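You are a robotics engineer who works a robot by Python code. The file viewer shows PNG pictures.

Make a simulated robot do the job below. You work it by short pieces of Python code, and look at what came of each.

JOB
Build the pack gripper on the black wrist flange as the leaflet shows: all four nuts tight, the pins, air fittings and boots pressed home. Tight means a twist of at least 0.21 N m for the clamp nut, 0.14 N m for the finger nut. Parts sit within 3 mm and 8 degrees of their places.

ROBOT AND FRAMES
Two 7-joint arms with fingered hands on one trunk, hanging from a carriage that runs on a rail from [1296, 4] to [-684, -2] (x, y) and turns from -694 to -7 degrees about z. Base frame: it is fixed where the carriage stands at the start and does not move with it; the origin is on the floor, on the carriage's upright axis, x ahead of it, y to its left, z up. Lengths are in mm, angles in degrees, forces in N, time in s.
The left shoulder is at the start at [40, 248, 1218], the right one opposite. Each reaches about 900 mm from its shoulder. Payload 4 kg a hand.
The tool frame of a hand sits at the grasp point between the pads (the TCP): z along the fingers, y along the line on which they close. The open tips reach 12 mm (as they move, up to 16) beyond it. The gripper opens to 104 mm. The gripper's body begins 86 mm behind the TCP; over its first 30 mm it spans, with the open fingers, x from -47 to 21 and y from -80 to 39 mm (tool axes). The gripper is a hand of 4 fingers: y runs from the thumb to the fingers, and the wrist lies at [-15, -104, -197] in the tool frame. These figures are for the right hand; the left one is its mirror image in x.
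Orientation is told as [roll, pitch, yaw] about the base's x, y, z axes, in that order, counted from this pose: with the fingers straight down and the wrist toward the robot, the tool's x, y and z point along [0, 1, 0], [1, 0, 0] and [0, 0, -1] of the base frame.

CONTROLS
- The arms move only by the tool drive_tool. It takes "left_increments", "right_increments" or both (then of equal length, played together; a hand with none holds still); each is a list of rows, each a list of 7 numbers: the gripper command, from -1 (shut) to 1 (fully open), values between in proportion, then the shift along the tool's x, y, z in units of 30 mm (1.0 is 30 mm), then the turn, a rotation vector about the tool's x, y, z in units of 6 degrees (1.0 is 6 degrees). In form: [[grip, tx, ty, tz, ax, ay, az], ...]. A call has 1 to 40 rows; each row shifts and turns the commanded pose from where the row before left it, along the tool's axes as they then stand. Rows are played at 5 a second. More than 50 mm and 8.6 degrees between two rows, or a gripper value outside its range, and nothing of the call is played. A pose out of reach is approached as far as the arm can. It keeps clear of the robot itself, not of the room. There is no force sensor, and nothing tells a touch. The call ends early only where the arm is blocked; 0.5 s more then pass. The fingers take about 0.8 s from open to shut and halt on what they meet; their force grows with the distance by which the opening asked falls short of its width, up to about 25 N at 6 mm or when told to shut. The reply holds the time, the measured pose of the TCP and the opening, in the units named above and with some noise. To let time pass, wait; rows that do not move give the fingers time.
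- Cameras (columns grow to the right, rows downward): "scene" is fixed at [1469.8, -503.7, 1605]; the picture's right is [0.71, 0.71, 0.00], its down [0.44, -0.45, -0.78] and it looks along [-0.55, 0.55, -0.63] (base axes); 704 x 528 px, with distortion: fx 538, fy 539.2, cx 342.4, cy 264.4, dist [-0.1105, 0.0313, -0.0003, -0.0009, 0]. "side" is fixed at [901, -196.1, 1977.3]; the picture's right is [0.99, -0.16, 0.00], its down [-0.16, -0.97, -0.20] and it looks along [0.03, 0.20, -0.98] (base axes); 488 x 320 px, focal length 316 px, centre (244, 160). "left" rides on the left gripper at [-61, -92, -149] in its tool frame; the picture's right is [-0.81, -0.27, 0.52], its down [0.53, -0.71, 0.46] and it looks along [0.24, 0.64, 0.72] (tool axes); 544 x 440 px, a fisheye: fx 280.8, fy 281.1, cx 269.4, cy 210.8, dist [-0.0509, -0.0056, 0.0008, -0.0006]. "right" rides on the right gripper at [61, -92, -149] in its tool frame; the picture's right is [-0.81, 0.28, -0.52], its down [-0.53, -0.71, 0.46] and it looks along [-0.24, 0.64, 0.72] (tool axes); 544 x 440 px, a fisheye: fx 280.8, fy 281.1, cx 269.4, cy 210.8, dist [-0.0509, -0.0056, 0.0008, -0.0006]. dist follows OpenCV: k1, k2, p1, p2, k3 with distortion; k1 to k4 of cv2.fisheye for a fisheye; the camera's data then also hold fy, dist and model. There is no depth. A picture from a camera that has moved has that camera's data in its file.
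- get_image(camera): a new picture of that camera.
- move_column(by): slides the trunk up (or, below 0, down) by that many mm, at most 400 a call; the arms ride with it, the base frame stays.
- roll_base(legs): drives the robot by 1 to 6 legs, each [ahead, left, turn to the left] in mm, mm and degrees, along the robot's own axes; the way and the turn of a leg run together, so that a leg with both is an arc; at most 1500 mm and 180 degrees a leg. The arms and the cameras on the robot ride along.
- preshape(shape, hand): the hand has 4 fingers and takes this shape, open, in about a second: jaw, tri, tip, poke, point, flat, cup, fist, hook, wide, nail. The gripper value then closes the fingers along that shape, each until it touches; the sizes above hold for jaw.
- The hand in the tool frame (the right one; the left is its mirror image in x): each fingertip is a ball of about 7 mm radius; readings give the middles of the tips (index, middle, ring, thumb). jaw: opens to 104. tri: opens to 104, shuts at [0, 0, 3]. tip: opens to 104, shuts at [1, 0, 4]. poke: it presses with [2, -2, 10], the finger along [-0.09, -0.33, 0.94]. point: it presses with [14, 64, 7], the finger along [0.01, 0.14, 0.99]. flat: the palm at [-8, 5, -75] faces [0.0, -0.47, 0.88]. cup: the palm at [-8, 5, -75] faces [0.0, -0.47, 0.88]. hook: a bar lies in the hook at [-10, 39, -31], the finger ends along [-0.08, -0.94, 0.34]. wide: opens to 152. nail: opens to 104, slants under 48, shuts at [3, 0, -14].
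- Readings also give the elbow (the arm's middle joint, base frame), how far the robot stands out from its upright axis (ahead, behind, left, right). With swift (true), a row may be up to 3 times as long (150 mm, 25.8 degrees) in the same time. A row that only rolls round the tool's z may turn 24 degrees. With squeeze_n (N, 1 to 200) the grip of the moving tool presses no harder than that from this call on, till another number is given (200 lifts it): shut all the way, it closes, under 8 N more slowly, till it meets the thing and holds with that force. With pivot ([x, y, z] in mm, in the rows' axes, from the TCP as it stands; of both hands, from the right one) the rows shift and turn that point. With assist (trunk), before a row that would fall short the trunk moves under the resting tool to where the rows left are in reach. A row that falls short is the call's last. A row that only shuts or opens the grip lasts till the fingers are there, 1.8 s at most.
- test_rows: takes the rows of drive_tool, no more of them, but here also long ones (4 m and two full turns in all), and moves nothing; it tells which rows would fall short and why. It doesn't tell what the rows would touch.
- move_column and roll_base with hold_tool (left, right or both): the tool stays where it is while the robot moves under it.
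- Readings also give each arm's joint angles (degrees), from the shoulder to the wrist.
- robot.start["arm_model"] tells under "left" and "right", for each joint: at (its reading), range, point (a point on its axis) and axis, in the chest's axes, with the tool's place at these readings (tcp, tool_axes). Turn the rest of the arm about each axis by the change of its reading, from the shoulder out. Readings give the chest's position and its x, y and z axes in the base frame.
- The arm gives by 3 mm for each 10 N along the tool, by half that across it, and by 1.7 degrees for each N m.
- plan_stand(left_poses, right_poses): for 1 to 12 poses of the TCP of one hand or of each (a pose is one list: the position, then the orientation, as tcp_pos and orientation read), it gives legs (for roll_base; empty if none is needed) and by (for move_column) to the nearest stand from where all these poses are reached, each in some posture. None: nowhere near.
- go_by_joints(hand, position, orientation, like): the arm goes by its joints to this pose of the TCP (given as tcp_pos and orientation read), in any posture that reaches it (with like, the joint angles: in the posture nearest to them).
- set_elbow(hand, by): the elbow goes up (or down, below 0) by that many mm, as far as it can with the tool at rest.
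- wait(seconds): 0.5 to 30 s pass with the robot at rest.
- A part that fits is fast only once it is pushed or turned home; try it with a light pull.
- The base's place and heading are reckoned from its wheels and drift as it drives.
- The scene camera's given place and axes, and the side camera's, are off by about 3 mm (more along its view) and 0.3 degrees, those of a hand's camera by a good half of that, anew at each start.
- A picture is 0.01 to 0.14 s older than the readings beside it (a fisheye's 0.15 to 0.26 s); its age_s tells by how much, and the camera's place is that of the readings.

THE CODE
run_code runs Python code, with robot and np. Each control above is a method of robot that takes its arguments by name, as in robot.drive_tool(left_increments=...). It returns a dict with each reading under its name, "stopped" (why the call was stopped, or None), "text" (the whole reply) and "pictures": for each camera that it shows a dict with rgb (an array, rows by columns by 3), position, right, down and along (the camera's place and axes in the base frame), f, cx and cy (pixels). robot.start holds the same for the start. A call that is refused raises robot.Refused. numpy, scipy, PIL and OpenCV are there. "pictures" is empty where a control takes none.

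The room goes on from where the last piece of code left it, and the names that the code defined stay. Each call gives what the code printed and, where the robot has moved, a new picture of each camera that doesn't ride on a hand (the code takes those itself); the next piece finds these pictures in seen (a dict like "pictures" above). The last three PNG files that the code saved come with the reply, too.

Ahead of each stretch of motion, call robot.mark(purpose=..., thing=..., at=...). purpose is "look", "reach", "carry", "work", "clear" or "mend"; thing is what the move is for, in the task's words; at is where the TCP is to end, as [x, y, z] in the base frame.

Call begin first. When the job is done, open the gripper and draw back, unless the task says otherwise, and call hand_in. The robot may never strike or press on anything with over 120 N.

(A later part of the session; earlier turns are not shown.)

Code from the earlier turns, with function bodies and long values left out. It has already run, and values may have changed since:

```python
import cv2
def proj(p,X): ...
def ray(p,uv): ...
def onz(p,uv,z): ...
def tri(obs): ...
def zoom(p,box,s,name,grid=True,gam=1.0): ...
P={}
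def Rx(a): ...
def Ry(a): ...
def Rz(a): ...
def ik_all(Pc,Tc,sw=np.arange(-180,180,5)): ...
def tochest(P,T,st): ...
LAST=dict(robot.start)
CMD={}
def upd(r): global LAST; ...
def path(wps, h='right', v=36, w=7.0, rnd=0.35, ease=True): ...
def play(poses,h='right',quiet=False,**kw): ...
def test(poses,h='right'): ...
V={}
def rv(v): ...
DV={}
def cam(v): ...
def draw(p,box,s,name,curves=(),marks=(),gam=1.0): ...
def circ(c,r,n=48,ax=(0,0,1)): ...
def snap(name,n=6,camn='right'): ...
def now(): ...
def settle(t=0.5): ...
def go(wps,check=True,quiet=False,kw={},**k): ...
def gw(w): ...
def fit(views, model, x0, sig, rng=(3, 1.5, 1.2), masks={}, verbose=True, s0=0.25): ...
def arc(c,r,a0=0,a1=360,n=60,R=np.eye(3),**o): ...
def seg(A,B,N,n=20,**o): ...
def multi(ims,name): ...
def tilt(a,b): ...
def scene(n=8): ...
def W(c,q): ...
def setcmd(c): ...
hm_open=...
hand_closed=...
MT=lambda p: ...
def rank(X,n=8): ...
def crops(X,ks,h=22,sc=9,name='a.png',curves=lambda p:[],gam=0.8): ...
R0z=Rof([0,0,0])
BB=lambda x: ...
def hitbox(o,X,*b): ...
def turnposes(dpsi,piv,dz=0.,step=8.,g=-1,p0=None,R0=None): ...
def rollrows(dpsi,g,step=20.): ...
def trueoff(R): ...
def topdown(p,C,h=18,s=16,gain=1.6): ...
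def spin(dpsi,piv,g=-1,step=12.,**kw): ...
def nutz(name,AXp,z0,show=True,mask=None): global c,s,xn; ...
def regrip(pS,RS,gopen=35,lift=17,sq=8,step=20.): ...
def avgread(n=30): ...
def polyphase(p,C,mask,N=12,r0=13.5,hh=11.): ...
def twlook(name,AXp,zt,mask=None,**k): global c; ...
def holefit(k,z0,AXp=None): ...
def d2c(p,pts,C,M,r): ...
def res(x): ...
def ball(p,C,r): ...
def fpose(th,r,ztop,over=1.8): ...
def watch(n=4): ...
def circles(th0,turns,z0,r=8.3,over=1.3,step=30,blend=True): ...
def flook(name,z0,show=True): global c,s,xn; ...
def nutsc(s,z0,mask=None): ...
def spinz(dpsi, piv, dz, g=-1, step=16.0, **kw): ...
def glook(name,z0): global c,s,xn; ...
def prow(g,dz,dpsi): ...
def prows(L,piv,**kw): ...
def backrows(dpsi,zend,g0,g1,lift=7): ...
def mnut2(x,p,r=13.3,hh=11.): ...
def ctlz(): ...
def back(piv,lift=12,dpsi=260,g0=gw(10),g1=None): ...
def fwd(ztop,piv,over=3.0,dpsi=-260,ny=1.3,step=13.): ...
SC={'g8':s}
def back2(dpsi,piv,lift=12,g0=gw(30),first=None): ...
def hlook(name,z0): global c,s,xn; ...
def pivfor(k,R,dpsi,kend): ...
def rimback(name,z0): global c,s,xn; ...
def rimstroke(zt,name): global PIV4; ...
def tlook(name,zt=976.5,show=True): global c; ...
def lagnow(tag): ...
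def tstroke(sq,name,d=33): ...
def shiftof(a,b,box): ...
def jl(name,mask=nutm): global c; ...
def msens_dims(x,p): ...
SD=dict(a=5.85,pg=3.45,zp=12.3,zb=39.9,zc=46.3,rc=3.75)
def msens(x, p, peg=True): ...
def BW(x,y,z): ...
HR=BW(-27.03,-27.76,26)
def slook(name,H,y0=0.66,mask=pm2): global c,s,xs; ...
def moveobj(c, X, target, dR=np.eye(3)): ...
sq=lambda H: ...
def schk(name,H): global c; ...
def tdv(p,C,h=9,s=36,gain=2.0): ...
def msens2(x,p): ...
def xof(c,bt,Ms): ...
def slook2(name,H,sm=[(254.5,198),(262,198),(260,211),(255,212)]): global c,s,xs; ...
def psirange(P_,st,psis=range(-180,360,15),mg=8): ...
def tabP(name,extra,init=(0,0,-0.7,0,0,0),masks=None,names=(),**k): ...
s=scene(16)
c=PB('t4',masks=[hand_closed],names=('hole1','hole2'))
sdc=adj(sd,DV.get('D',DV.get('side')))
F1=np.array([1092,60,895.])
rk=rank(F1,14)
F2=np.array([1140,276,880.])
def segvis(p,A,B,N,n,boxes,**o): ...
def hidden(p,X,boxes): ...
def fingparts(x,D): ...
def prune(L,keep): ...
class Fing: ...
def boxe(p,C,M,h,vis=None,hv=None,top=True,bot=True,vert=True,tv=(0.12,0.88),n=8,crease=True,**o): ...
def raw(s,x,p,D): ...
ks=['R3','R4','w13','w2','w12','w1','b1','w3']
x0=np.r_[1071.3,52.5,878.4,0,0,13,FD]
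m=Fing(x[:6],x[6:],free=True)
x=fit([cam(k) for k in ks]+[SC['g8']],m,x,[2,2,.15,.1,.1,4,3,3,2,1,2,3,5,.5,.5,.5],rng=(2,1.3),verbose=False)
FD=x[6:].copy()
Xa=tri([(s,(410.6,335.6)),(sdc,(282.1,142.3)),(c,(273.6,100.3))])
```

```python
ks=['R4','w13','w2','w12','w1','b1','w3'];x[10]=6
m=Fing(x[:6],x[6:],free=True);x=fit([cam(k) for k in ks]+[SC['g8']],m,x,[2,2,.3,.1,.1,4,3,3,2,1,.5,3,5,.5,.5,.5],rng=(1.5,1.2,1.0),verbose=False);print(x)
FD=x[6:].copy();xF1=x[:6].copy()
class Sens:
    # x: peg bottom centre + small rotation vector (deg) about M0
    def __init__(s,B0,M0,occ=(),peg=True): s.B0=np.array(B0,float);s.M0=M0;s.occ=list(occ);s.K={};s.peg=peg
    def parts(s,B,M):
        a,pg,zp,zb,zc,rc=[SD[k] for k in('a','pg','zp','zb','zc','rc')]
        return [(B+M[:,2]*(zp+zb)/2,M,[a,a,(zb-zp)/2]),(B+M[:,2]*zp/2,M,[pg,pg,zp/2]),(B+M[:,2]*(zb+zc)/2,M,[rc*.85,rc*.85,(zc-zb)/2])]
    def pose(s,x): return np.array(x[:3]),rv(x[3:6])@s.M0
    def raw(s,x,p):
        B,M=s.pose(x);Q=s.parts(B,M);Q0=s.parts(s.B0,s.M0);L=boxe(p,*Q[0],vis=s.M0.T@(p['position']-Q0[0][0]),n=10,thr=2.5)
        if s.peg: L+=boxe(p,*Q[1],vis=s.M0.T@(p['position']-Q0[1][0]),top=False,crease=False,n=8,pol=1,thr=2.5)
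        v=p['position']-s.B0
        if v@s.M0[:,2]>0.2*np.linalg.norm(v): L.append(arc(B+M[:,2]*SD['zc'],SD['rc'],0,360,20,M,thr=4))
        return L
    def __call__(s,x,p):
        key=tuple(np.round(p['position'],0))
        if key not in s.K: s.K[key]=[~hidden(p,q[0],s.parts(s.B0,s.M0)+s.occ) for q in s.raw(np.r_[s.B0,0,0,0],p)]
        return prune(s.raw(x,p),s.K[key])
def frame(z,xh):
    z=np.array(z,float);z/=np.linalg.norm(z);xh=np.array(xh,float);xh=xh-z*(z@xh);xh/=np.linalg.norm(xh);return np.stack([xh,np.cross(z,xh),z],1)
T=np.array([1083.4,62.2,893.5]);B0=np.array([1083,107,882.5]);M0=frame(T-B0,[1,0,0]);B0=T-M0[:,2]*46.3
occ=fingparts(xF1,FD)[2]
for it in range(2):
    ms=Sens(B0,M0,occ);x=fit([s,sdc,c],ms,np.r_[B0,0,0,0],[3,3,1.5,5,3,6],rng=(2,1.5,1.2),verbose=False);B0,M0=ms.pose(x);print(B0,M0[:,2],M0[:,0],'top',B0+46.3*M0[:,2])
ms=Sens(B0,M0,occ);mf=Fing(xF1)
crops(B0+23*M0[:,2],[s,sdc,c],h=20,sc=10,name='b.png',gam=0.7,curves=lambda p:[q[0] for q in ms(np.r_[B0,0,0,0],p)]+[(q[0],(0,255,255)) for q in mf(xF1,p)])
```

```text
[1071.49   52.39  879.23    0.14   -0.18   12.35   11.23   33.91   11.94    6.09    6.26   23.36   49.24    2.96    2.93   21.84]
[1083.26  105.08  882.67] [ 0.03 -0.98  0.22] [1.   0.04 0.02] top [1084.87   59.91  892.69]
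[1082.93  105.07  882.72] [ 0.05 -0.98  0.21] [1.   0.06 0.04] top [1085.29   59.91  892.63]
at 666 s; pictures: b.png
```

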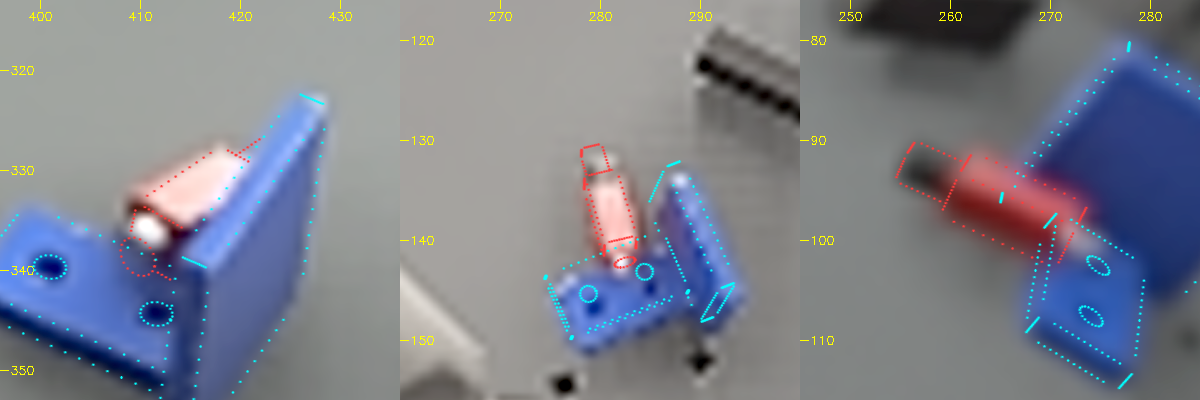

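```python
setcmd(c);B_red=B0.copy();M_red=M0.copy()
robot.mark(purpose='mend',thing='red sensor',at=[1083.,98.,886.])
Rk=Rx(-12)@Rz(183)@R0z;print(Rk[:,2])
ps=path([(np.array([700,0,1062.]),Rz(22)@R0z,gw(30)),(np.array([1000,60,1010.]),Rz(110)@R0z,gw(80)),(np.array([1083,112,965.]),Rk,1.)],v=36,w=8);test(ps);print(len(ps))
n1=[i for i,q in enumerate(ps) if q[0][0]>1010][0]
play(ps[:n1+1],squeeze_n=200,quiet=True);settle(0.8);snap('u0',8)
play(ps[n1+1:]);upd(robot.preshape(shape='nail',hand='right'));CMD['right'][2]=1.0;settle(0.8);snap('u1',8)
multi([V['u0']['rgb'],V['u1']['rgb']],'b.png');print(LAST['right_fingertips'])
```

```text
[ 0.   -0.21 -0.98]
every row is in reach
right fingertips at the last pose, as now bent (base frame): [[1076.0, 110.0, 961.0], [1083.0, 133.0, 1019.0], [1085.0, 151.0, 1022.0], [1086.0, 112.0, 962.0]]
24
t 672.9 tcp [1079.34  113.28  966.16] rpy [  12.34   -0.66 -177.25] err [-3.66  1.28  1.16] [-0.36  0.02 -0.18] w 97.7 q [57.9, 24.9, -108.0, 74.3, 108.1, -68.0, -100.6] Lelb [778.2, 364.9, 1285.6] chest z 1541.1
  tips [[0.1, 58.1, 2.4], [-8.5, -3.8, -48.0], [-25.7, -7.3, -55.4], [-0.3, -58.5, 0.5]]
[[0.1, 58.1, 2.4], [-8.5, -3.8, -48.0], [-25.7, -7.3, -55.4], [-0.3, -58.5, 0.5]]
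at 677 s; pictures: scene, side, b.png
```

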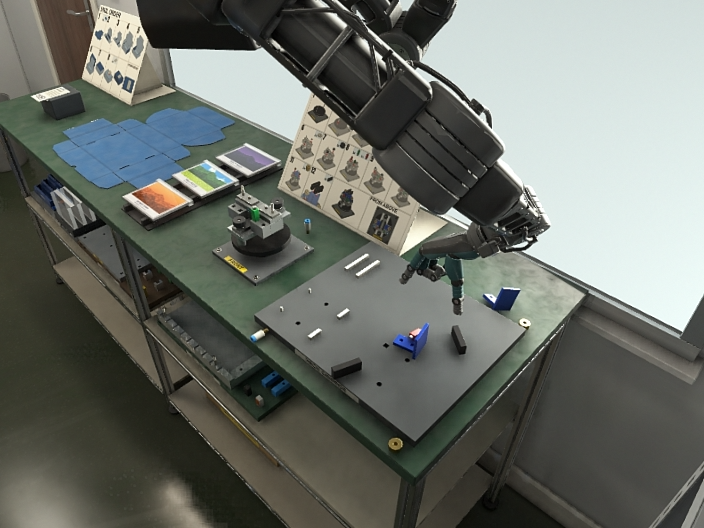

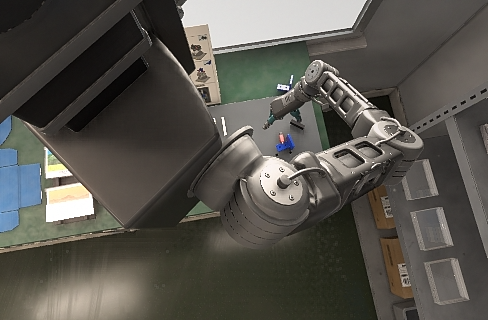

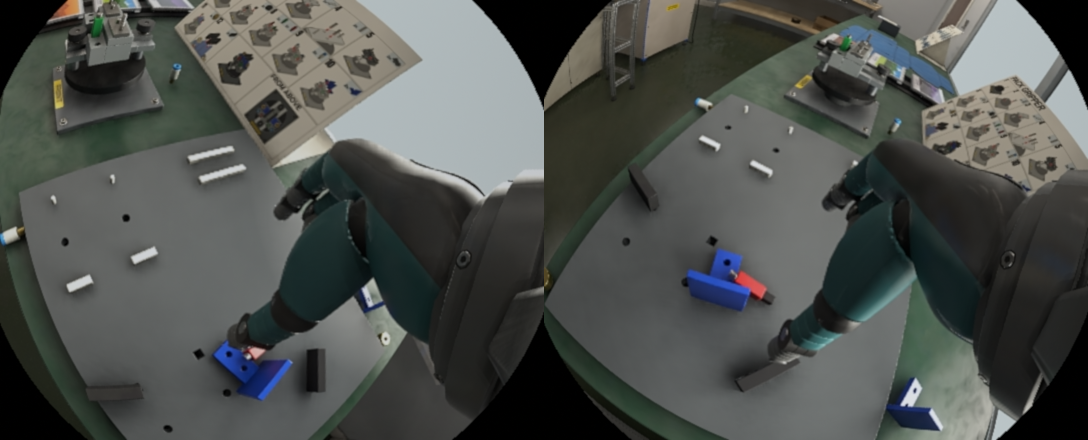

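```python
print(LAST['right_elbow'])
def az(p,uv): r=ray(p,uv);r=r[1] if isinstance(r,tuple) else r;return p['position'][:2],r[:2]/np.linalg.norm(r[:2])
def inter(L):
    A=np.array([[d[1],-d[0]] for o,d in L]);b=np.array([d[1]*o[0]-d[0]*o[1] for o,d in L]);x=np.linalg.lstsq(A,b,rcond=None)[0];return x,A@x-b
print(inter([az(sdc,(440,118)),az(cam('t1'),(370,346)),az(cam('t4'),(335,38))]))
c=tabP('u1',MT,init=(-2,-1,-0.7,0,0,0),masks=[hm_open],names=['hole1','hole2','hole3','hole5'])
c0=tabP('u0',MT,init=(-2,-1,-0.7,0,0,0),masks=[hm_open],names=['hole1','hole2','hole3','hole4'])
s=scene(12)
xF1=fit([c,c0,s],Fing(xF1),xF1,[1,1,.2,.1,.1,2],masks={1:[hm_open]},rng=(2,1.3),verbose=False);print(xF1);occ=fingparts(xF1,FD)[2]
B0,M0=B_red,M_red
for it in range(3):
    ms=Sens(B0,M0,occ);x=fit([c,s,cam('t4')],ms,np.r_[B0,0,0,0],[3,3,1.0,4,3,4],rng=(2.5,1.5,1.2),verbose=False);B0,M0=ms.pose(x);print(B0,M0[:,2],M0[:,0],'top',B0+46.3*M0[:,2])
ms=Sens(B0,M0,occ);mf=Fing(xF1);B_red,M_red=B0,M0
crops(B0+23*M0[:,2],[c,s],h=40,sc=8,name='b.png',gam=0.7,curves=lambda p:[q[0] for q in ms(np.r_[B0,0,0,0],p)]+[(q[0],(0,255,255)) for q in mf(xF1,p)])
```

```text
[1203.2, -99.7, 1372.0]
(array([1584.17,   26.56]), array([ 1.24,  1.69, -2.77]))
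u1 dv [-0.31 -2.44 -1.36 -0.11  0.05 -0.07] sd [0.17 0.19 0.14] edges 130 0.11 pts {'hole1': (0.2, 0.2), 'hole2': (0.2, 0.2), 'hole3': (0.0, 0.1), 'hole5': (-0.1, 0.1)} tcp [1079.07  110.73  964.83] rpy [  12.45   -0.68 -177.38]
u0 dv [-0.22  0.43 -0.21 -0.02  0.05 -0.07] sd [0.21 0.16 0.13] edges 125 0.09 pts {'hole1': (0.2, 0.2), 'hole2': (0.3, -0.0), 'hole3': (0.0, -0.0), 'hole4': (-0.1, -0.0)} tcp [1013.24   71.45 1000.29] rpy [  2.43   1.58 124.52]
[1071.82   52.1   879.21    0.1    -0.06   12.34]
[1084.08  104.7   882.05] [-0.02 -0.97  0.25] [ 1.   -0.01  0.04] top [1083.2    59.86  893.57]
[1084.05  104.77  881.97] [-0.02 -0.97  0.25] [ 1.   -0.01  0.04] top [1083.26   59.95  893.57]
[1084.02  104.73  881.9 ] [-0.02 -0.97  0.25] [ 1.   -0.01  0.04] top [1083.25   59.95  893.65]
at 681 s; pictures: b.png
```

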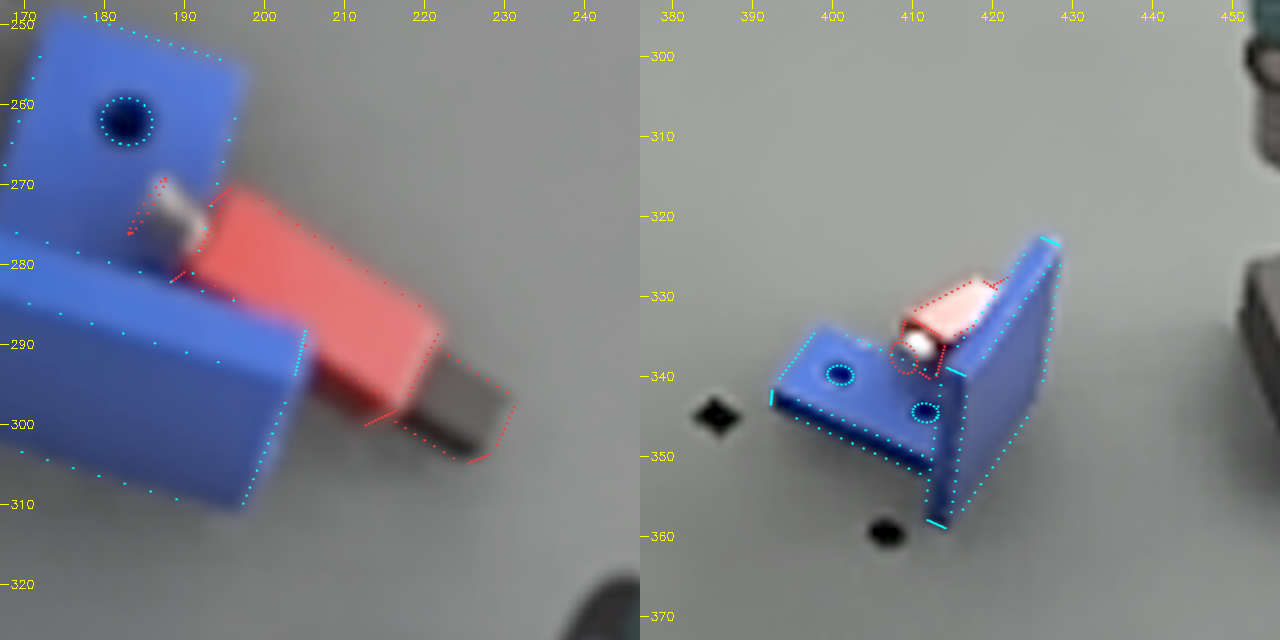

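```python
setcmd(c);Rk=Rx(-12)@Rz(179)@R0z
NQ=np.array([3.3,-1.5,-7.2]);Gp=np.array([1083.9,98.0,878.4+1.0])
pt=Gp-Rk@NQ;up=-Rk[:,2]
robot.mark(purpose='mend',thing='red sensor',at=[float(v) for v in pt])
play([(pt+up*z,Rk,gw(g)) for z,g in((88,50),(80,20),(68,20),(52,20),(36,20),(24,20),(17,20))],squeeze_n=200);settle(0.8)
snap('u2',8);s=scene(12);c=tabP('u2',MT,init=DV['u1'],masks=[hm_open],names=['hole1','hole2','hole3','hole5'])
tp=np.array(LAST['right_fingertips'])[[0,3]];print(tp,[W(c,q) for q in tp],W(c,NQ))
u=proj(c,Gp)[0].astype(int);us=proj(s,Gp)[0].astype(int)
multi([draw(c,(200,200,310,320),6,'a.png',[q[0] for q in ms(np.r_[B_red,0,0,0],c)]+[(ball(c,W(c,q),5.5),(0,255,0)) for q in tp],gam=0.6),draw(s,(us[0]-35,us[1]-40,us[0]+30,us[1]+30),10,'a.png',[(ball(s,W(c,q),5.5),(0,255,0)) for q in tp],gam=0.8)],'a.png')
```

```text
t 683.1 tcp [1084.39  104.23  888.35] rpy [ 11.97  -0.12 179.38] err [1.94 0.94 0.06] [0.03 0.33 0.35] w 20.0 q [49.7, 18.8, -107.0, 57.1, 109.1, -64.5, -109.2] Lelb [778.4, 367.7, 1288.0] chest z 1540.4
  tips [[3.0, 17.0, -13.0], [-8.7, -4.7, -47.8], [-24.7, -6.3, -55.9], [3.0, -18.0, -14.3]]
u2 dv [-0.27 -0.53 -0.65 -0.06 -0.04 -0.  ] sd [0.13 0.13 0.1 ] edges 102 0.08 pts {'hole1': (-0.2, 0.3), 'hole2': (0.0, 0.1), 'hole3': (0.1, 0.1), 'hole5': (-0.2, -0.0)} tcp [1083.89  103.79  887.62] rpy [ 12.02  -0.09 179.38]
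[[  3.   17.  -13. ]
 [  3.  -18.  -14.3]] [array([1066.91,  103.75,  900.99]), array([1101.91,  103.64,  902.2 ])] [1085.38  102.05  895.35]
at 684 s; pictures: scene, side, a.png
```

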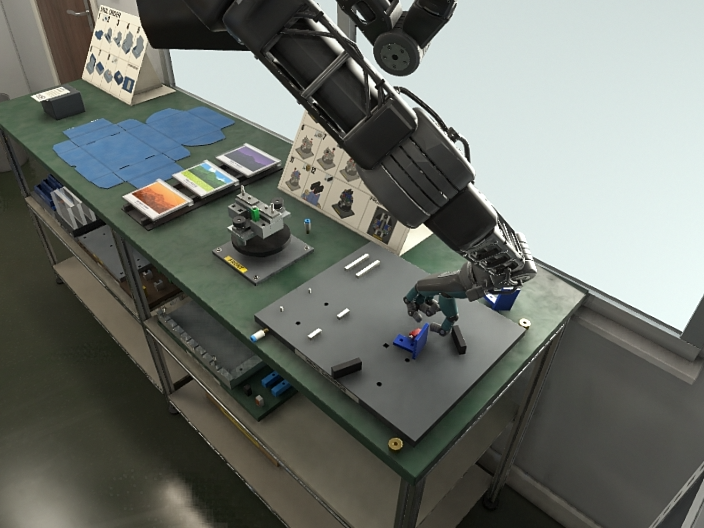

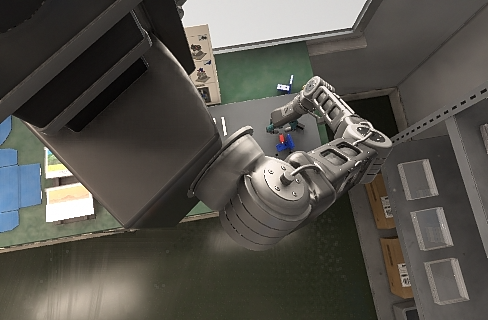

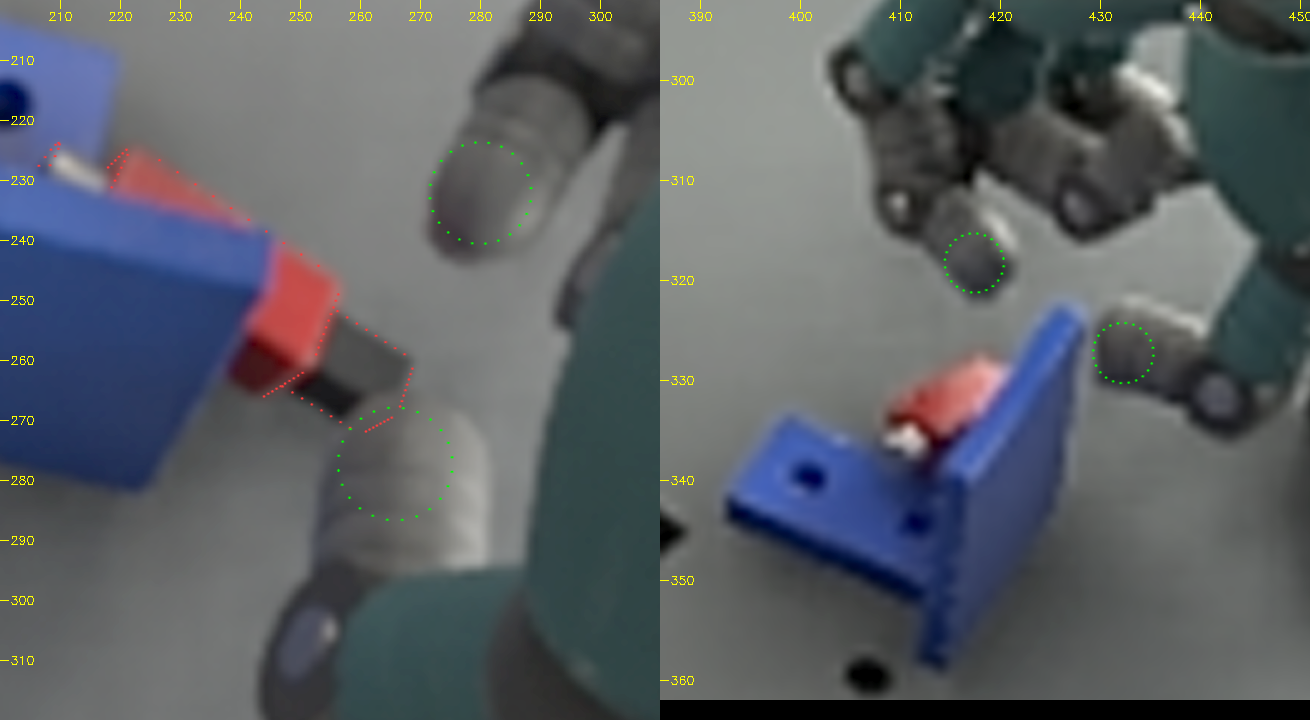

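```python
setcmd(c);NQ=np.array([3.0,-1.0,-7.2]);Gp=np.array([1083.9,98.2,878.4+1.2]);pt=Gp-Rk@NQ
play([(pt+up*z,Rk,gw(20)) for z in(10,4,1,0)]+[(pt,Rk,-1.),(pt,Rk,-1.)],squeeze_n=5);settle(0.8)
snap('u3',8);s=scene(12);c=tabP('u3',MT,init=DV['u2'],masks=[hm_open],names=['hole1','hole2','hole3','hole5'])
tp=np.array(LAST['right_fingertips'])[[0,3]];print(tp,[W(c,q) for q in tp],W(c,NQ),now()[0]-ctlz())
multi([draw(c,(200,200,310,320),6,'a.png',[q[0] for q in ms(np.r_[B_red,0,0,0],c)]+[(ball(c,W(c,q),5.5),(0,255,0)) for q in tp],gam=0.6),draw(s,(us[0]-35,us[1]-40,us[0]+30,us[1]+30),10,'a.png',[(ball(s,W(c,q),5.5),(0,255,0)) for q in tp],gam=0.8)],'a.png')
```

```text
t 686.6 tcp [1083.33  100.75  873.64] rpy [ 11.98   0.71 178.9 ] err [0.38 1.09 1.71] [ 0.01 -0.5  -0.13] w 3.6 q [47.9, 17.5, -106.7, 54.0, 108.6, -63.5, -110.4] Lelb [778.4, 367.7, 1288.0] chest z 1540.4
  tips [[3.6, 6.8, -12.8], [-8.9, -4.5, -54.4], [-25.4, -6.8, -62.2], [2.6, -11.9, -15.2]]
u3 dv [ 0.26 -1.03 -1.47 -0.02  0.05  0.01] sd [0.15 0.12 0.11] edges 96 0.07 pts {'hole1': (0.0, 0.3), 'hole2': (-0.1, 0.0), 'hole3': (0.0, 0.2), 'hole5': (-0.2, -0.0)} tcp [1083.58   99.7   872.26] rpy [ 12.     0.66 178.92]
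[[  3.6   6.8 -12.8]
 [  1.4 -12.6 -15.6]] [array([1076.62,   98.97,  885.45]), array([1096.04,  101.33,  887.96])] [1084.47   98.24  879.94] [-0.11 -0.2   1.11]
at 687 s; pictures: scene, side, a.png
```

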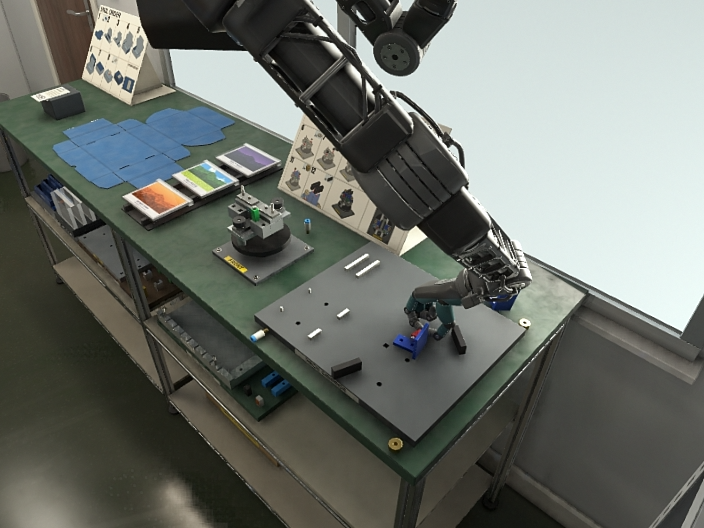

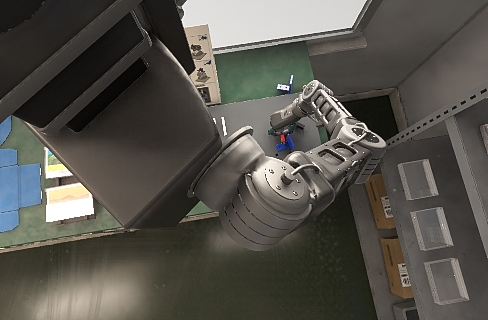

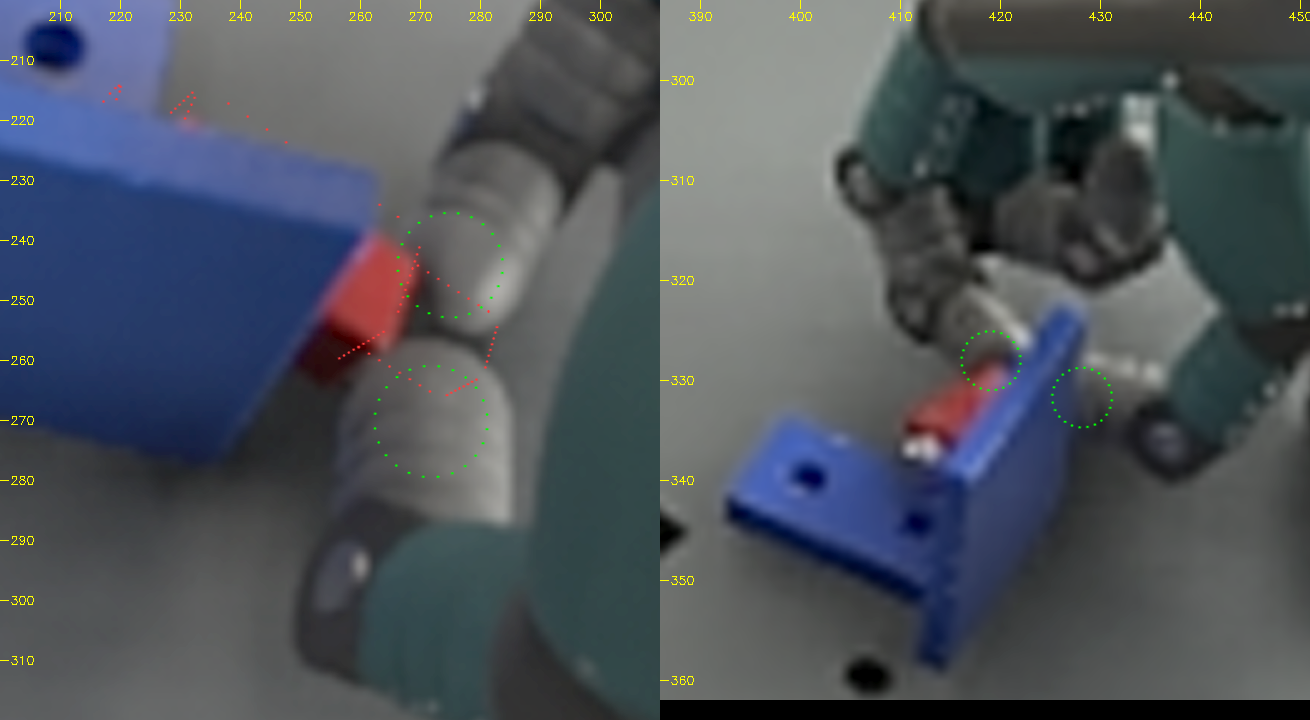

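```python
setcmd(c);Rk=c['R'].copy();Rf=Rz(180)@R0z
G1=W(c,NQ);G2=np.array([985,185,881.2])
def atq(G,R,g,q=None): return (np.array(G,float)-R@(NQ if q is None else q),R,g)
go([atq(G1+[0,3,4],Rk,-1),atq(G1+[-8,34,6],Rk,-1),atq([1010,172,886],Rx(-3)@Rf,-1),atq(G2+[0,0,3],Rf,-1),atq(G2,Rf,-1)],v=13,w=4);settle()
snap('u4',8);s=scene(12);c=tabP('u4',MT,init=DV['u3'],masks=[hand_closed],names=['hole1','hole2','hole3']);print(W(c,NQ))
us=proj(s,G2)[0].astype(int)
multi([zoom(c,(190,180,320,310),5,'a.png',gam=0.6),zoom(s,(us[0]-40,us[1]-30,us[0]+25,us[1]+35),10,'a.png',gam=0.8)],'a.png')
```

```text
t 690.5 tcp [984.25 188.97 875.6 ] rpy [ -0.23  -0.22 179.89] err [0.25 0.97 1.6 ] [ 0.23  0.22 -0.11] w 3.2 q [45.6, 10.2, -106.3, 58.5, 105.6, -51.5, -107.1] Lelb [778.4, 367.7, 1288.0] chest z 1540.4
  tips [[3.6, 6.8, -12.8], [-9.4, -3.7, -57.0], [-26.0, -5.2, -64.4], [1.4, -12.6, -15.6]]
u4 dv [-0.72 -0.21 -1.04 -0.1   0.17 -0.02] sd [0.42 0.2  0.21] edges 65 0.11 pts {'hole1': (-0.3, 0.2), 'hole2': (0.3, 0.2)} tcp [983.63 188.62 874.55] rpy [ -0.11  -0.38 179.88]
[984.67 185.6  881.73]
at 691 s; pictures: scene, side, a.png
```

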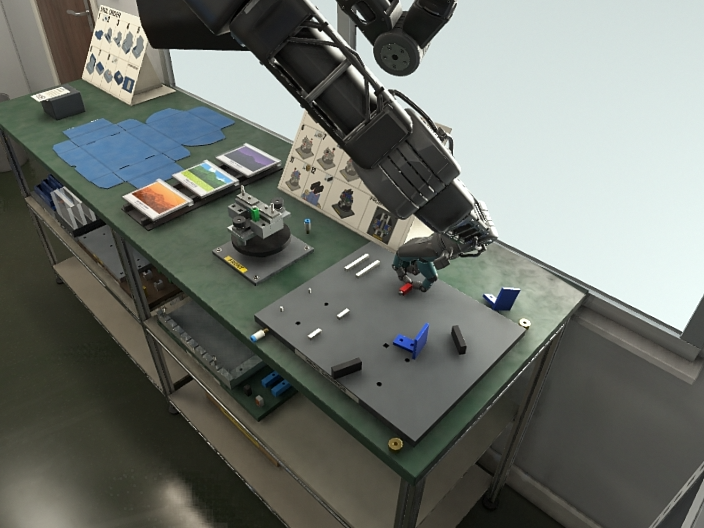

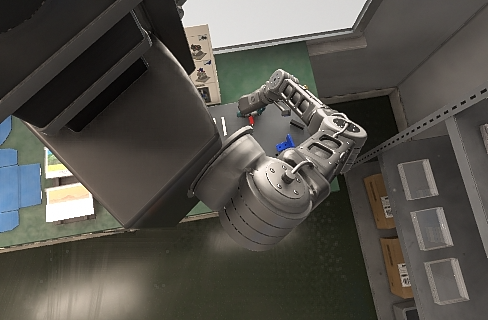

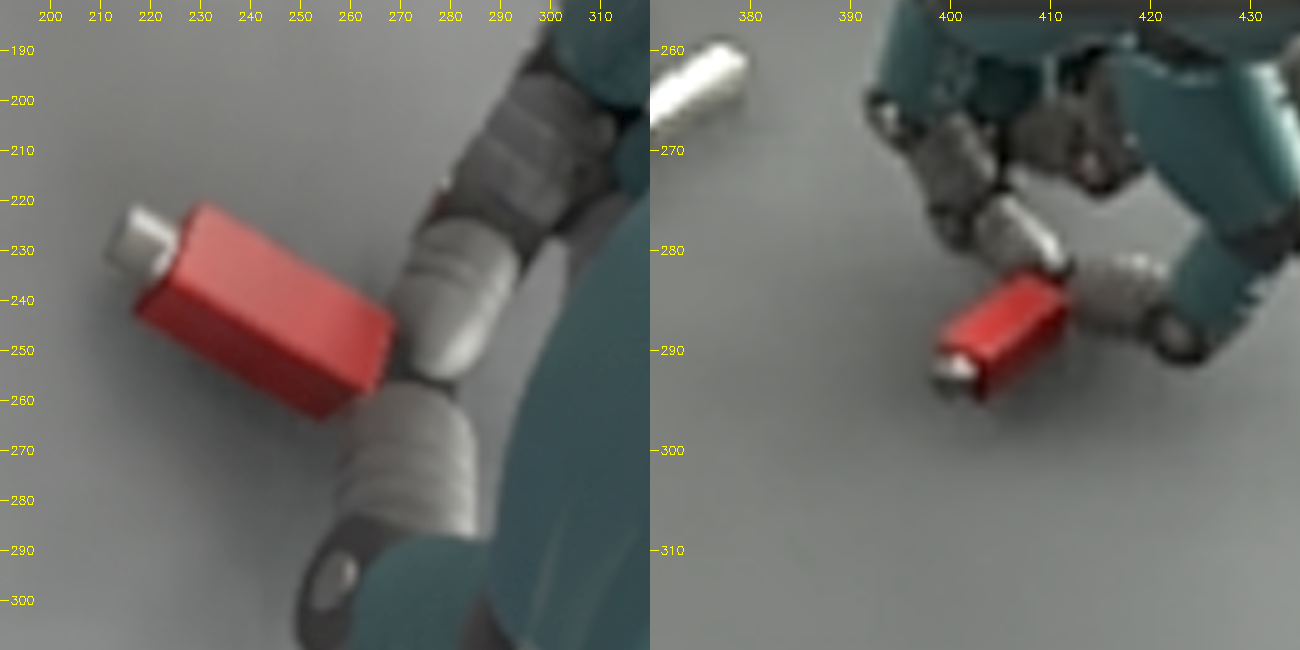

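```python
B0=np.array([987,190.,885]);M0=frame([0,-1,0.02],[1,0,0])
nm=[(268,244),(274,224),(300,180),(330,180),(330,320),(245,320),(250,290),(258,275),(262,260),(266,254)]
for it in range(3):
    ms=Sens(B0,M0,peg=False);x=fit([c,s],ms,np.r_[B0,0,0,0],[3,3,1.5,4,4,4],masks={0:[nm]},rng=(3,2,1.2),verbose=False);B0,M0=ms.pose(x)
print(B0,M0[:,2],M0[:,0],'top',B0+46.3*M0[:,2])
setcmd(c);yawS=np.degrees(np.arctan2(M0[0,2],-M0[1,2]));print(yawS)
Rt=Rz(yawS)@Rx(45)@Rf;ax=np.array([M0[0,2],M0[1,2],0]);ax/=np.linalg.norm(ax)
Btop=B0+39.9*M0[:,2]
ptg=np.r_[(Btop-ax*17.5)[:2],880.4]-Rt[:,1]*(-2.0)
print('target tcp',ptg,Rt[:,2])
p0,R0,_=CMD['right']
ps=[(p0+[0,0,-1],R0,-1.),(p0+[0,0,-1],R0,gw(24))];CM=list(CMD['right']);CMD['right']=list(ps[-1])
ps+=path([(p0+[0,-5,5],Rx(8)@R0,gw(24)),(ptg+[0,0,6],Rt,gw(24))],v=10,w=7);CMD['right']=CM
test(ps);play(ps);settle(0.8);print(LAST['right_elbow'])
snap('u5',8);s=scene(12)
multi([cv2.resize(V['u5']['rgb'],None,fx=1.5,fy=1.5,interpolation=cv2.INTER_CUBIC),zoom(s,(us[0]-40,us[1]-30,us[0]+25,us[1]+35),10,'a.png',gam=0.8)],'a.png')
```

```text
[986.25 192.22 883.66] [-0.01 -1.   -0.02] [ 1.   -0.01  0.02] top [985.68 145.94 882.79]
-0.7009854911029676
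target tcp [983.97 169.86 880.4 ] [ 0.01  0.71 -0.71]
every row is in reach
right fingertips at the last pose, as now bent (base frame): [[977.0, 159.0, 893.0], [987.0, 137.0, 933.0], [989.0, 144.0, 950.0], [996.0, 159.0, 896.0]]
t 694.0 tcp [984.94 169.19 885.03] rpy [-44.91   0.24 179.47] err [ 0.96 -0.67 -1.37] [-0.09 -0.24  0.17] w 24.7 q [21.3, 32.3, -82.0, 76.9, 116.8, -30.5, -166.0] Lelb [775.8, 364.7, 1285.7] chest z 1540.7
  tips [[2.2, 19.9, -13.8], [-9.5, -3.5, -47.7], [-25.3, -7.0, -55.5], [3.5, -20.0, -15.1]]
[1111.7, -222.5, 1272.0]
at 695 s; pictures: scene, side, a.png
```

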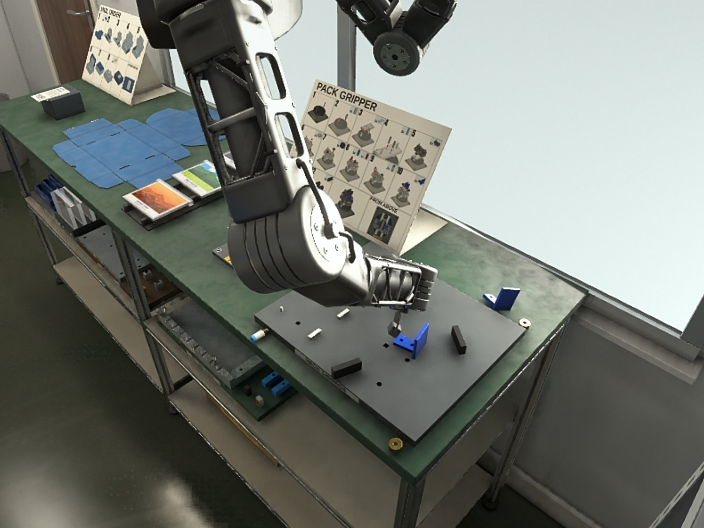

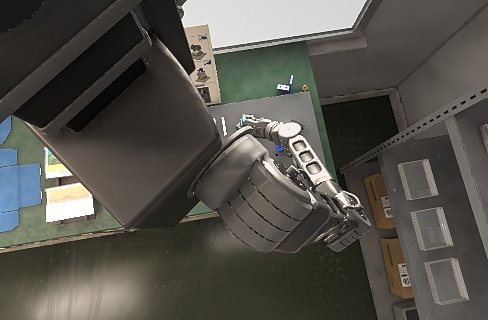

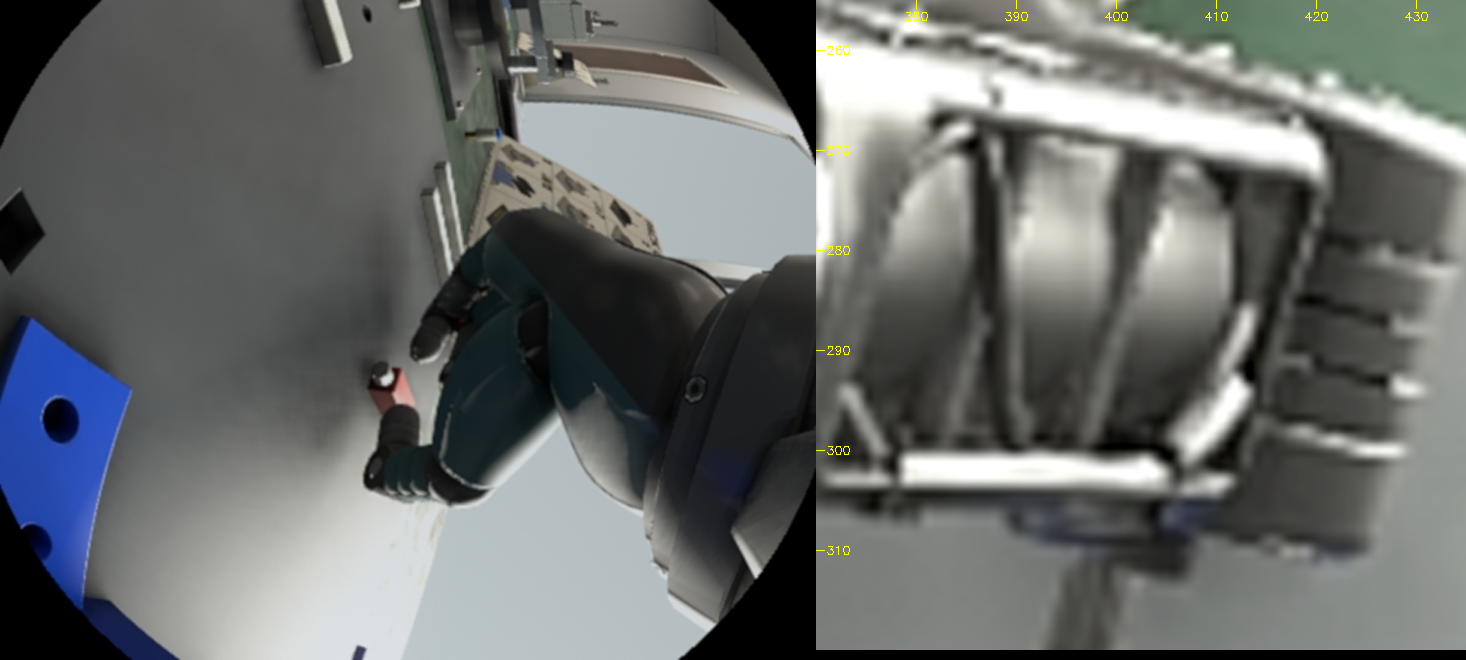

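```python
mf=Fing(xF1)
c=tabP('u5',lambda p:MT(p)+mf(xF1,p),init=(-0.7,-0.3,-1,0,0,0),masks=[hm_open,[(235,255),(300,255),(300,345),(235,345)]],names=['hole2','hole3'])
nm2=[(252,272),(262,268),(280,270),(280,340),(238,340),(240,300)]
B0=np.array([986.2,192.2,884.25]);M0=frame([-0.012,-1,0],[1,0,0])
for it in range(3):
    ms=Sens(B0,M0,peg=False);x=fit([c],ms,np.r_[B0,0,0,0],[2,1.0,0.1,.1,.1,4],masks={0:[nm2]},rng=(3,2,1.2),verbose=False);B0,M0=ms.pose(x)
print(B0,M0[:,2],M0[:,0],'body top',B0+39.9*M0[:,2])
tp=np.array(LAST['right_fingertips'])[[0,3]];print([W(c,q) for q in tp]);B_red,M_red=B0,M0
multi([draw(c,(225,215,305,305),7,'a.png',[q[0] for q in ms(np.r_[B0,0,0,0],c)]+[(ball(c,W(c,q),5.5),(0,255,0)) for q in tp],gam=0.6),draw(c,(0,0,360,440),1.45,'a.png',[q[0] for q in MT(c)+mf(xF1,c)]+[circ(P['hole3'],4,12),circ(P['hole2'],3,12)])],'a.png')
```

```text
u5 dv [-1.38  0.28  0.72  0.03  0.03 -0.01] sd [0.1  0.09 0.15] edges 70 0.14 pts {'hole2': (-0.2, 0.0)} tcp [983.58 170.01 885.86] rpy [-44.91   0.21 179.41]
[986.55 193.21 884.24] [ 0.03 -1.   -0.  ] [1.   0.03 0.  ] body top [987.56 153.32 884.24]
[array([963.53, 158.92, 894.01]), array([1003.41,  156.67,  894.16])]
at 695 s; pictures: a.png
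```

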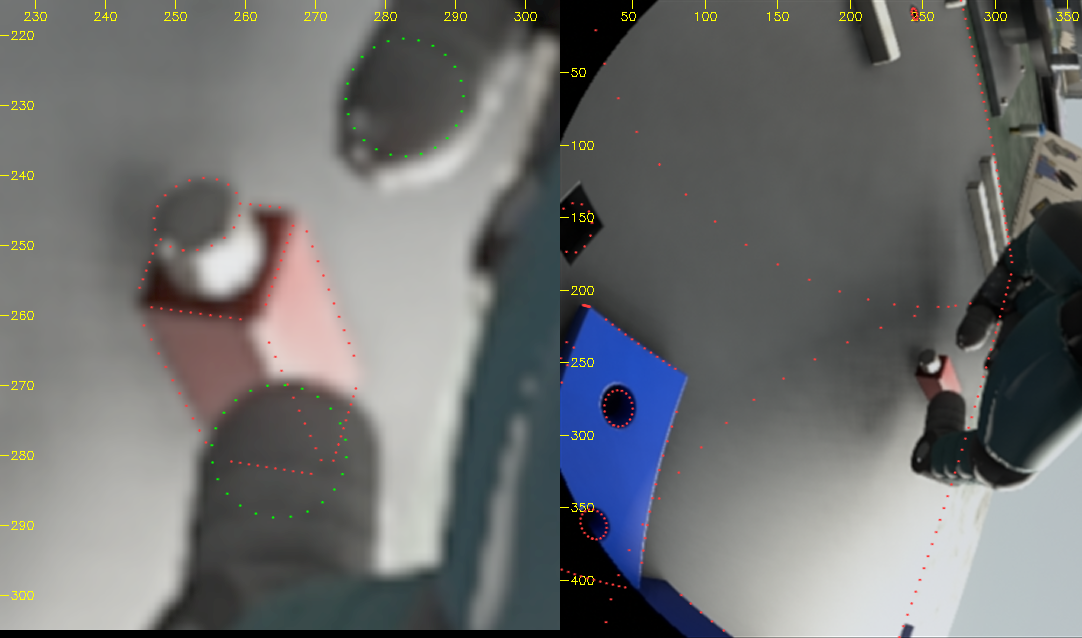

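```python
setcmd(c);Rt=Rz(0.8)@Rx(45)@Rf;pt=np.array([984.8,172.3,878.7])
play([(pt+[0,0,z],Rt,gw(22)) for z in(4,1.5,0)],quiet=True);settle();print('down',now()[0]-ctlz(),LAST['right_fingertips'][0],LAST['right_fingertips'][3])
play([(pt,Rt,-1.),(pt,Rt,-1.)],squeeze_n=6,quiet=True);settle();print('shut',now()[0]-ctlz(),LAST['right_fingertips'][0],LAST['right_fingertips'][3],LAST['right_grip_width'])
play([(pt+[0,0,z],Rt,-1.) for z in(4,11,18,22)],quiet=True);settle(0.8);print('up',now()[0]-ctlz(),LAST['right_fingertips'][0],LAST['right_fingertips'][3],LAST['right_grip_width'])
snap('u6',8);c=tabP('u6',lambda p:MT(p)+mf(xF1,p),init=DV['u5'],masks=[hm_open,[(235,235),(300,235),(300,345),(235,345)]],names=['hole2','hole3'])
zoom(c,(225,200,315,300),7,'a.png',gam=0.6);
```

```text
down [ 0.31 -0.56  0.31] [2.9, 17.8, -12.5] [2.5, -19.2, -14.9]
shut [ 0.   -0.8   0.47] [3.8, 9.0, -13.5] [3.4, -12.9, -14.8] 6.8
up [ 0.61 -0.76 -1.19] [3.8, 9.0, -13.5] [3.4, -12.9, -14.8] 6.8
u6 dv [-1.11 -0.12  0.9   0.06  0.05 -0.04] sd [0.08 0.09 0.15] edges 71 0.11 pts {'hole2': (-0.1, 0.0)} tcp [985.25 172.31 900.78] rpy [ -45.17    0.04 -179.4 ]
at 700 s; pictures: scene, side, a.png
```

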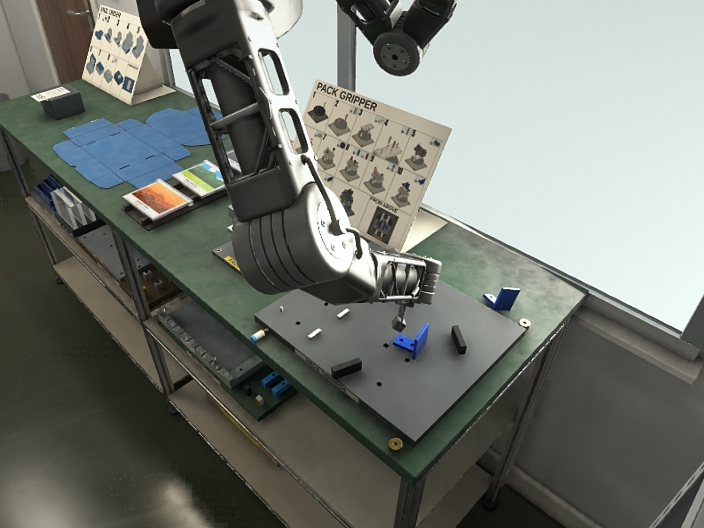

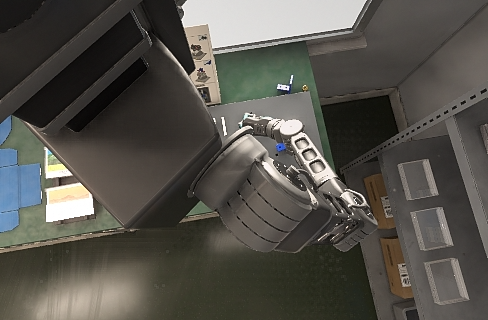

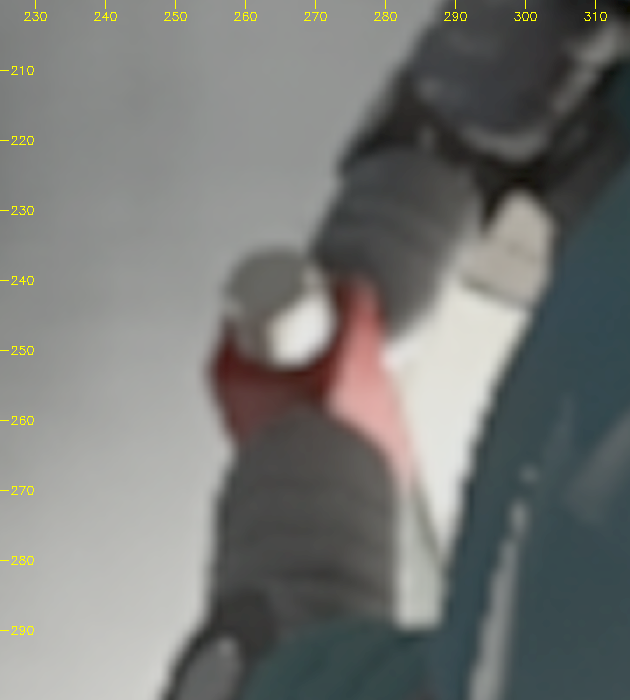

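```python
nm3=[(258,265),(262,260),(268,257),(275,259),(281,265),(284,275),(284,340),(238,340),(254,290)]
ix3=[(269,237),(272,222),(290,200),(310,215),(290,245),(281,251),(279,240),(274,238)]
B0=B_red+[0,0,c['tcp'][2]-879.6];M0=frame([0.01,-1,0],[1,0,0])
for it in range(3):
    ms=Sens(B0,M0,peg=False);x=fit([c],ms,np.r_[B0,0,0,0],[2,1.0,2,3,4,3],masks={0:[nm3,ix3]},rng=(3,2,1.2),verbose=(it==2));B0,M0=ms.pose(x)
print(B0,M0[:,2],M0[:,0],'body top',B0+39.9*M0[:,2])
bt=c['R'].T@(B0-c['tcp']);Ms=c['R'].T@M0;print(bt,Ms)
ms=Sens(B0,M0,peg=True)
draw(c,(240,220,300,295),10,'a.png',[q[0] for q in ms(np.r_[B0,0,0,0],c)],gam=0.6);
```

```text
fit [984.46 193.65 904.44  -0.12  -0.02   0.42] sd [1.02 0.75 0.61 0.8  1.4  1.24] n [10, 0, 10, 8, 0, 0, 4, 10, 15] med|r| [0.09, None, 0.25, 0.05, None, None, 0.18, 0.28, 0.27]
[984.46 193.65 904.44] [ 0.05 -1.    0.01] [0.99 0.05 0.1 ] body top [986.33 153.8  904.79]
[-17.64   0.56  12.56] [[-0.1  -0.71  0.7 ]
 [-0.99  0.1  -0.04]
 [-0.05 -0.7  -0.71]]
at 700 s; pictures: a.png
```

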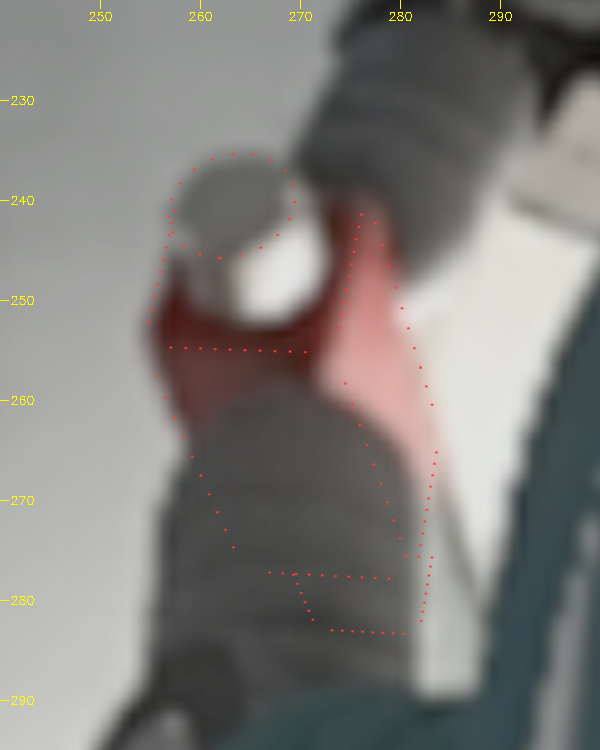

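```python
setcmd(c)
def Rh(psi,al): return Rz(psi)@R0z@Ry(al)
print(Rh(180,-45)[:,2],Rh(180,45)[:,2])
sg=-1 if Rh(180,-45)[1,2]>0 else 1
# target: sensor z up, its x axis (tool -y) along the body's -x
Mt=Rz(180.66);Rq=Mt@Ms.T;print(Rq,Rh(0,-45*sg))
pe=HR+[0,0,17]-Rq@bt;print(pe)
wp=[(np.array([975,165,945.]),Rh(170,30*sg),-1),(np.array([880,80,1010.]),Rh(100,-5*sg),-1),(np.array([730,0,1052.]),Rh(30,-35*sg),-1),(pe+[12,-8,36],Rq,-1),(pe,Rq,-1)]
ps=path(wp,v=28,w=7.5);print(len(ps));test(ps)
o=ik_all(*tochest(pe,Rq,(749.5,37.5,1540)));print(o[np.argsort(-o[:,10])[:3]].round(0))
```

```text
[ 0.    0.71 -0.71] [-0.   -0.71 -0.71]
[[ 0.09  1.    0.04]
 [ 0.71 -0.09  0.7 ]
 [ 0.7  -0.04 -0.71]] [[ 0.    1.    0.  ]
 [ 0.71  0.    0.71]
 [ 0.71  0.   -0.71]]
[ 634.74   31.27 1014.68]
31
every row is in reach
right fingertips at the last pose, as now bent (base frame): [[644.0, 24.0, 1027.0], [631.0, -15.0, 1052.0], [627.0, -32.0, 1045.0], [622.0, 24.0, 1028.0]]
[[ -39.    8.  -86.   76.   86.   86.   -9. -164. -262. -253.   27.    1.]
 [ -36.    8.  -90.   76.   90.   89.   -9. -152. -262. -263.   26.    1.]
 [ -42.    7.  -82.   76.   82.   83.   -8. -177. -260. -243.   24.    1.]]
at 700 s; pictures: scene, side
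```

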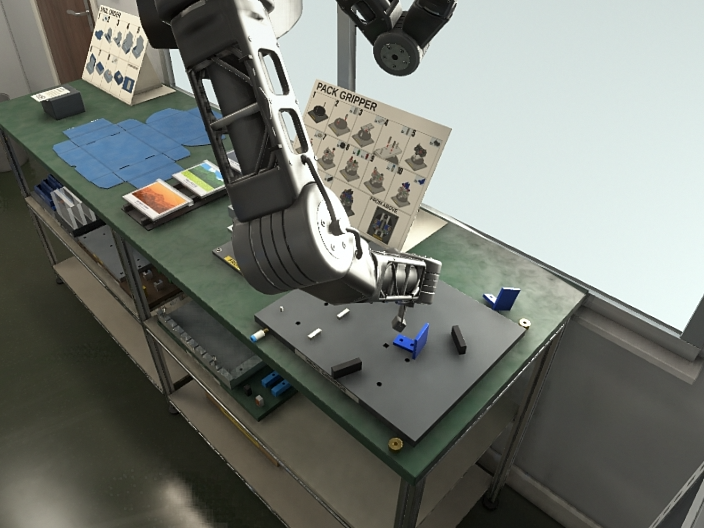

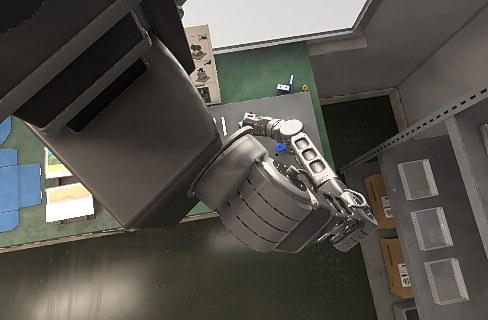

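```python
robot.mark(purpose='carry',thing='red sensor',at=[float(v) for v in pe])
play(ps);settle(1.0);print(LAST['right_elbow'])
snap('u7',8);s=scene(16);us=proj(s,HR+[0,0,25])[0].astype(int)
multi([cv2.resize(V['u7']['rgb'],None,fx=1.6,fy=1.6,interpolation=cv2.INTER_CUBIC),zoom(s,(us[0]-25,us[1]-32,us[0]+28,us[1]+30),11,'a.png',gam=0.7)],'a.png')
```

```text
t 707.0 tcp [ 636.08   30.71 1014.64] rpy [44.39  1.76 -5.19] err [ 1.34 -0.55 -0.04] [ 0.04 -0.33  0.08] w 6.0 q [-46.8, 6.7, -75.8, 75.9, -104.1, -79.5, 172.6] Lelb [775.8, 364.7, 1285.7] chest z 1540.8
  tips [[3.8, 9.0, -13.5], [-7.6, -1.7, -58.5], [-24.8, -4.2, -66.3], [4.6, -13.7, -14.6]]
[756.8, -316.0, 1314.0]
at 708 s; pictures: scene, side, a.png
```

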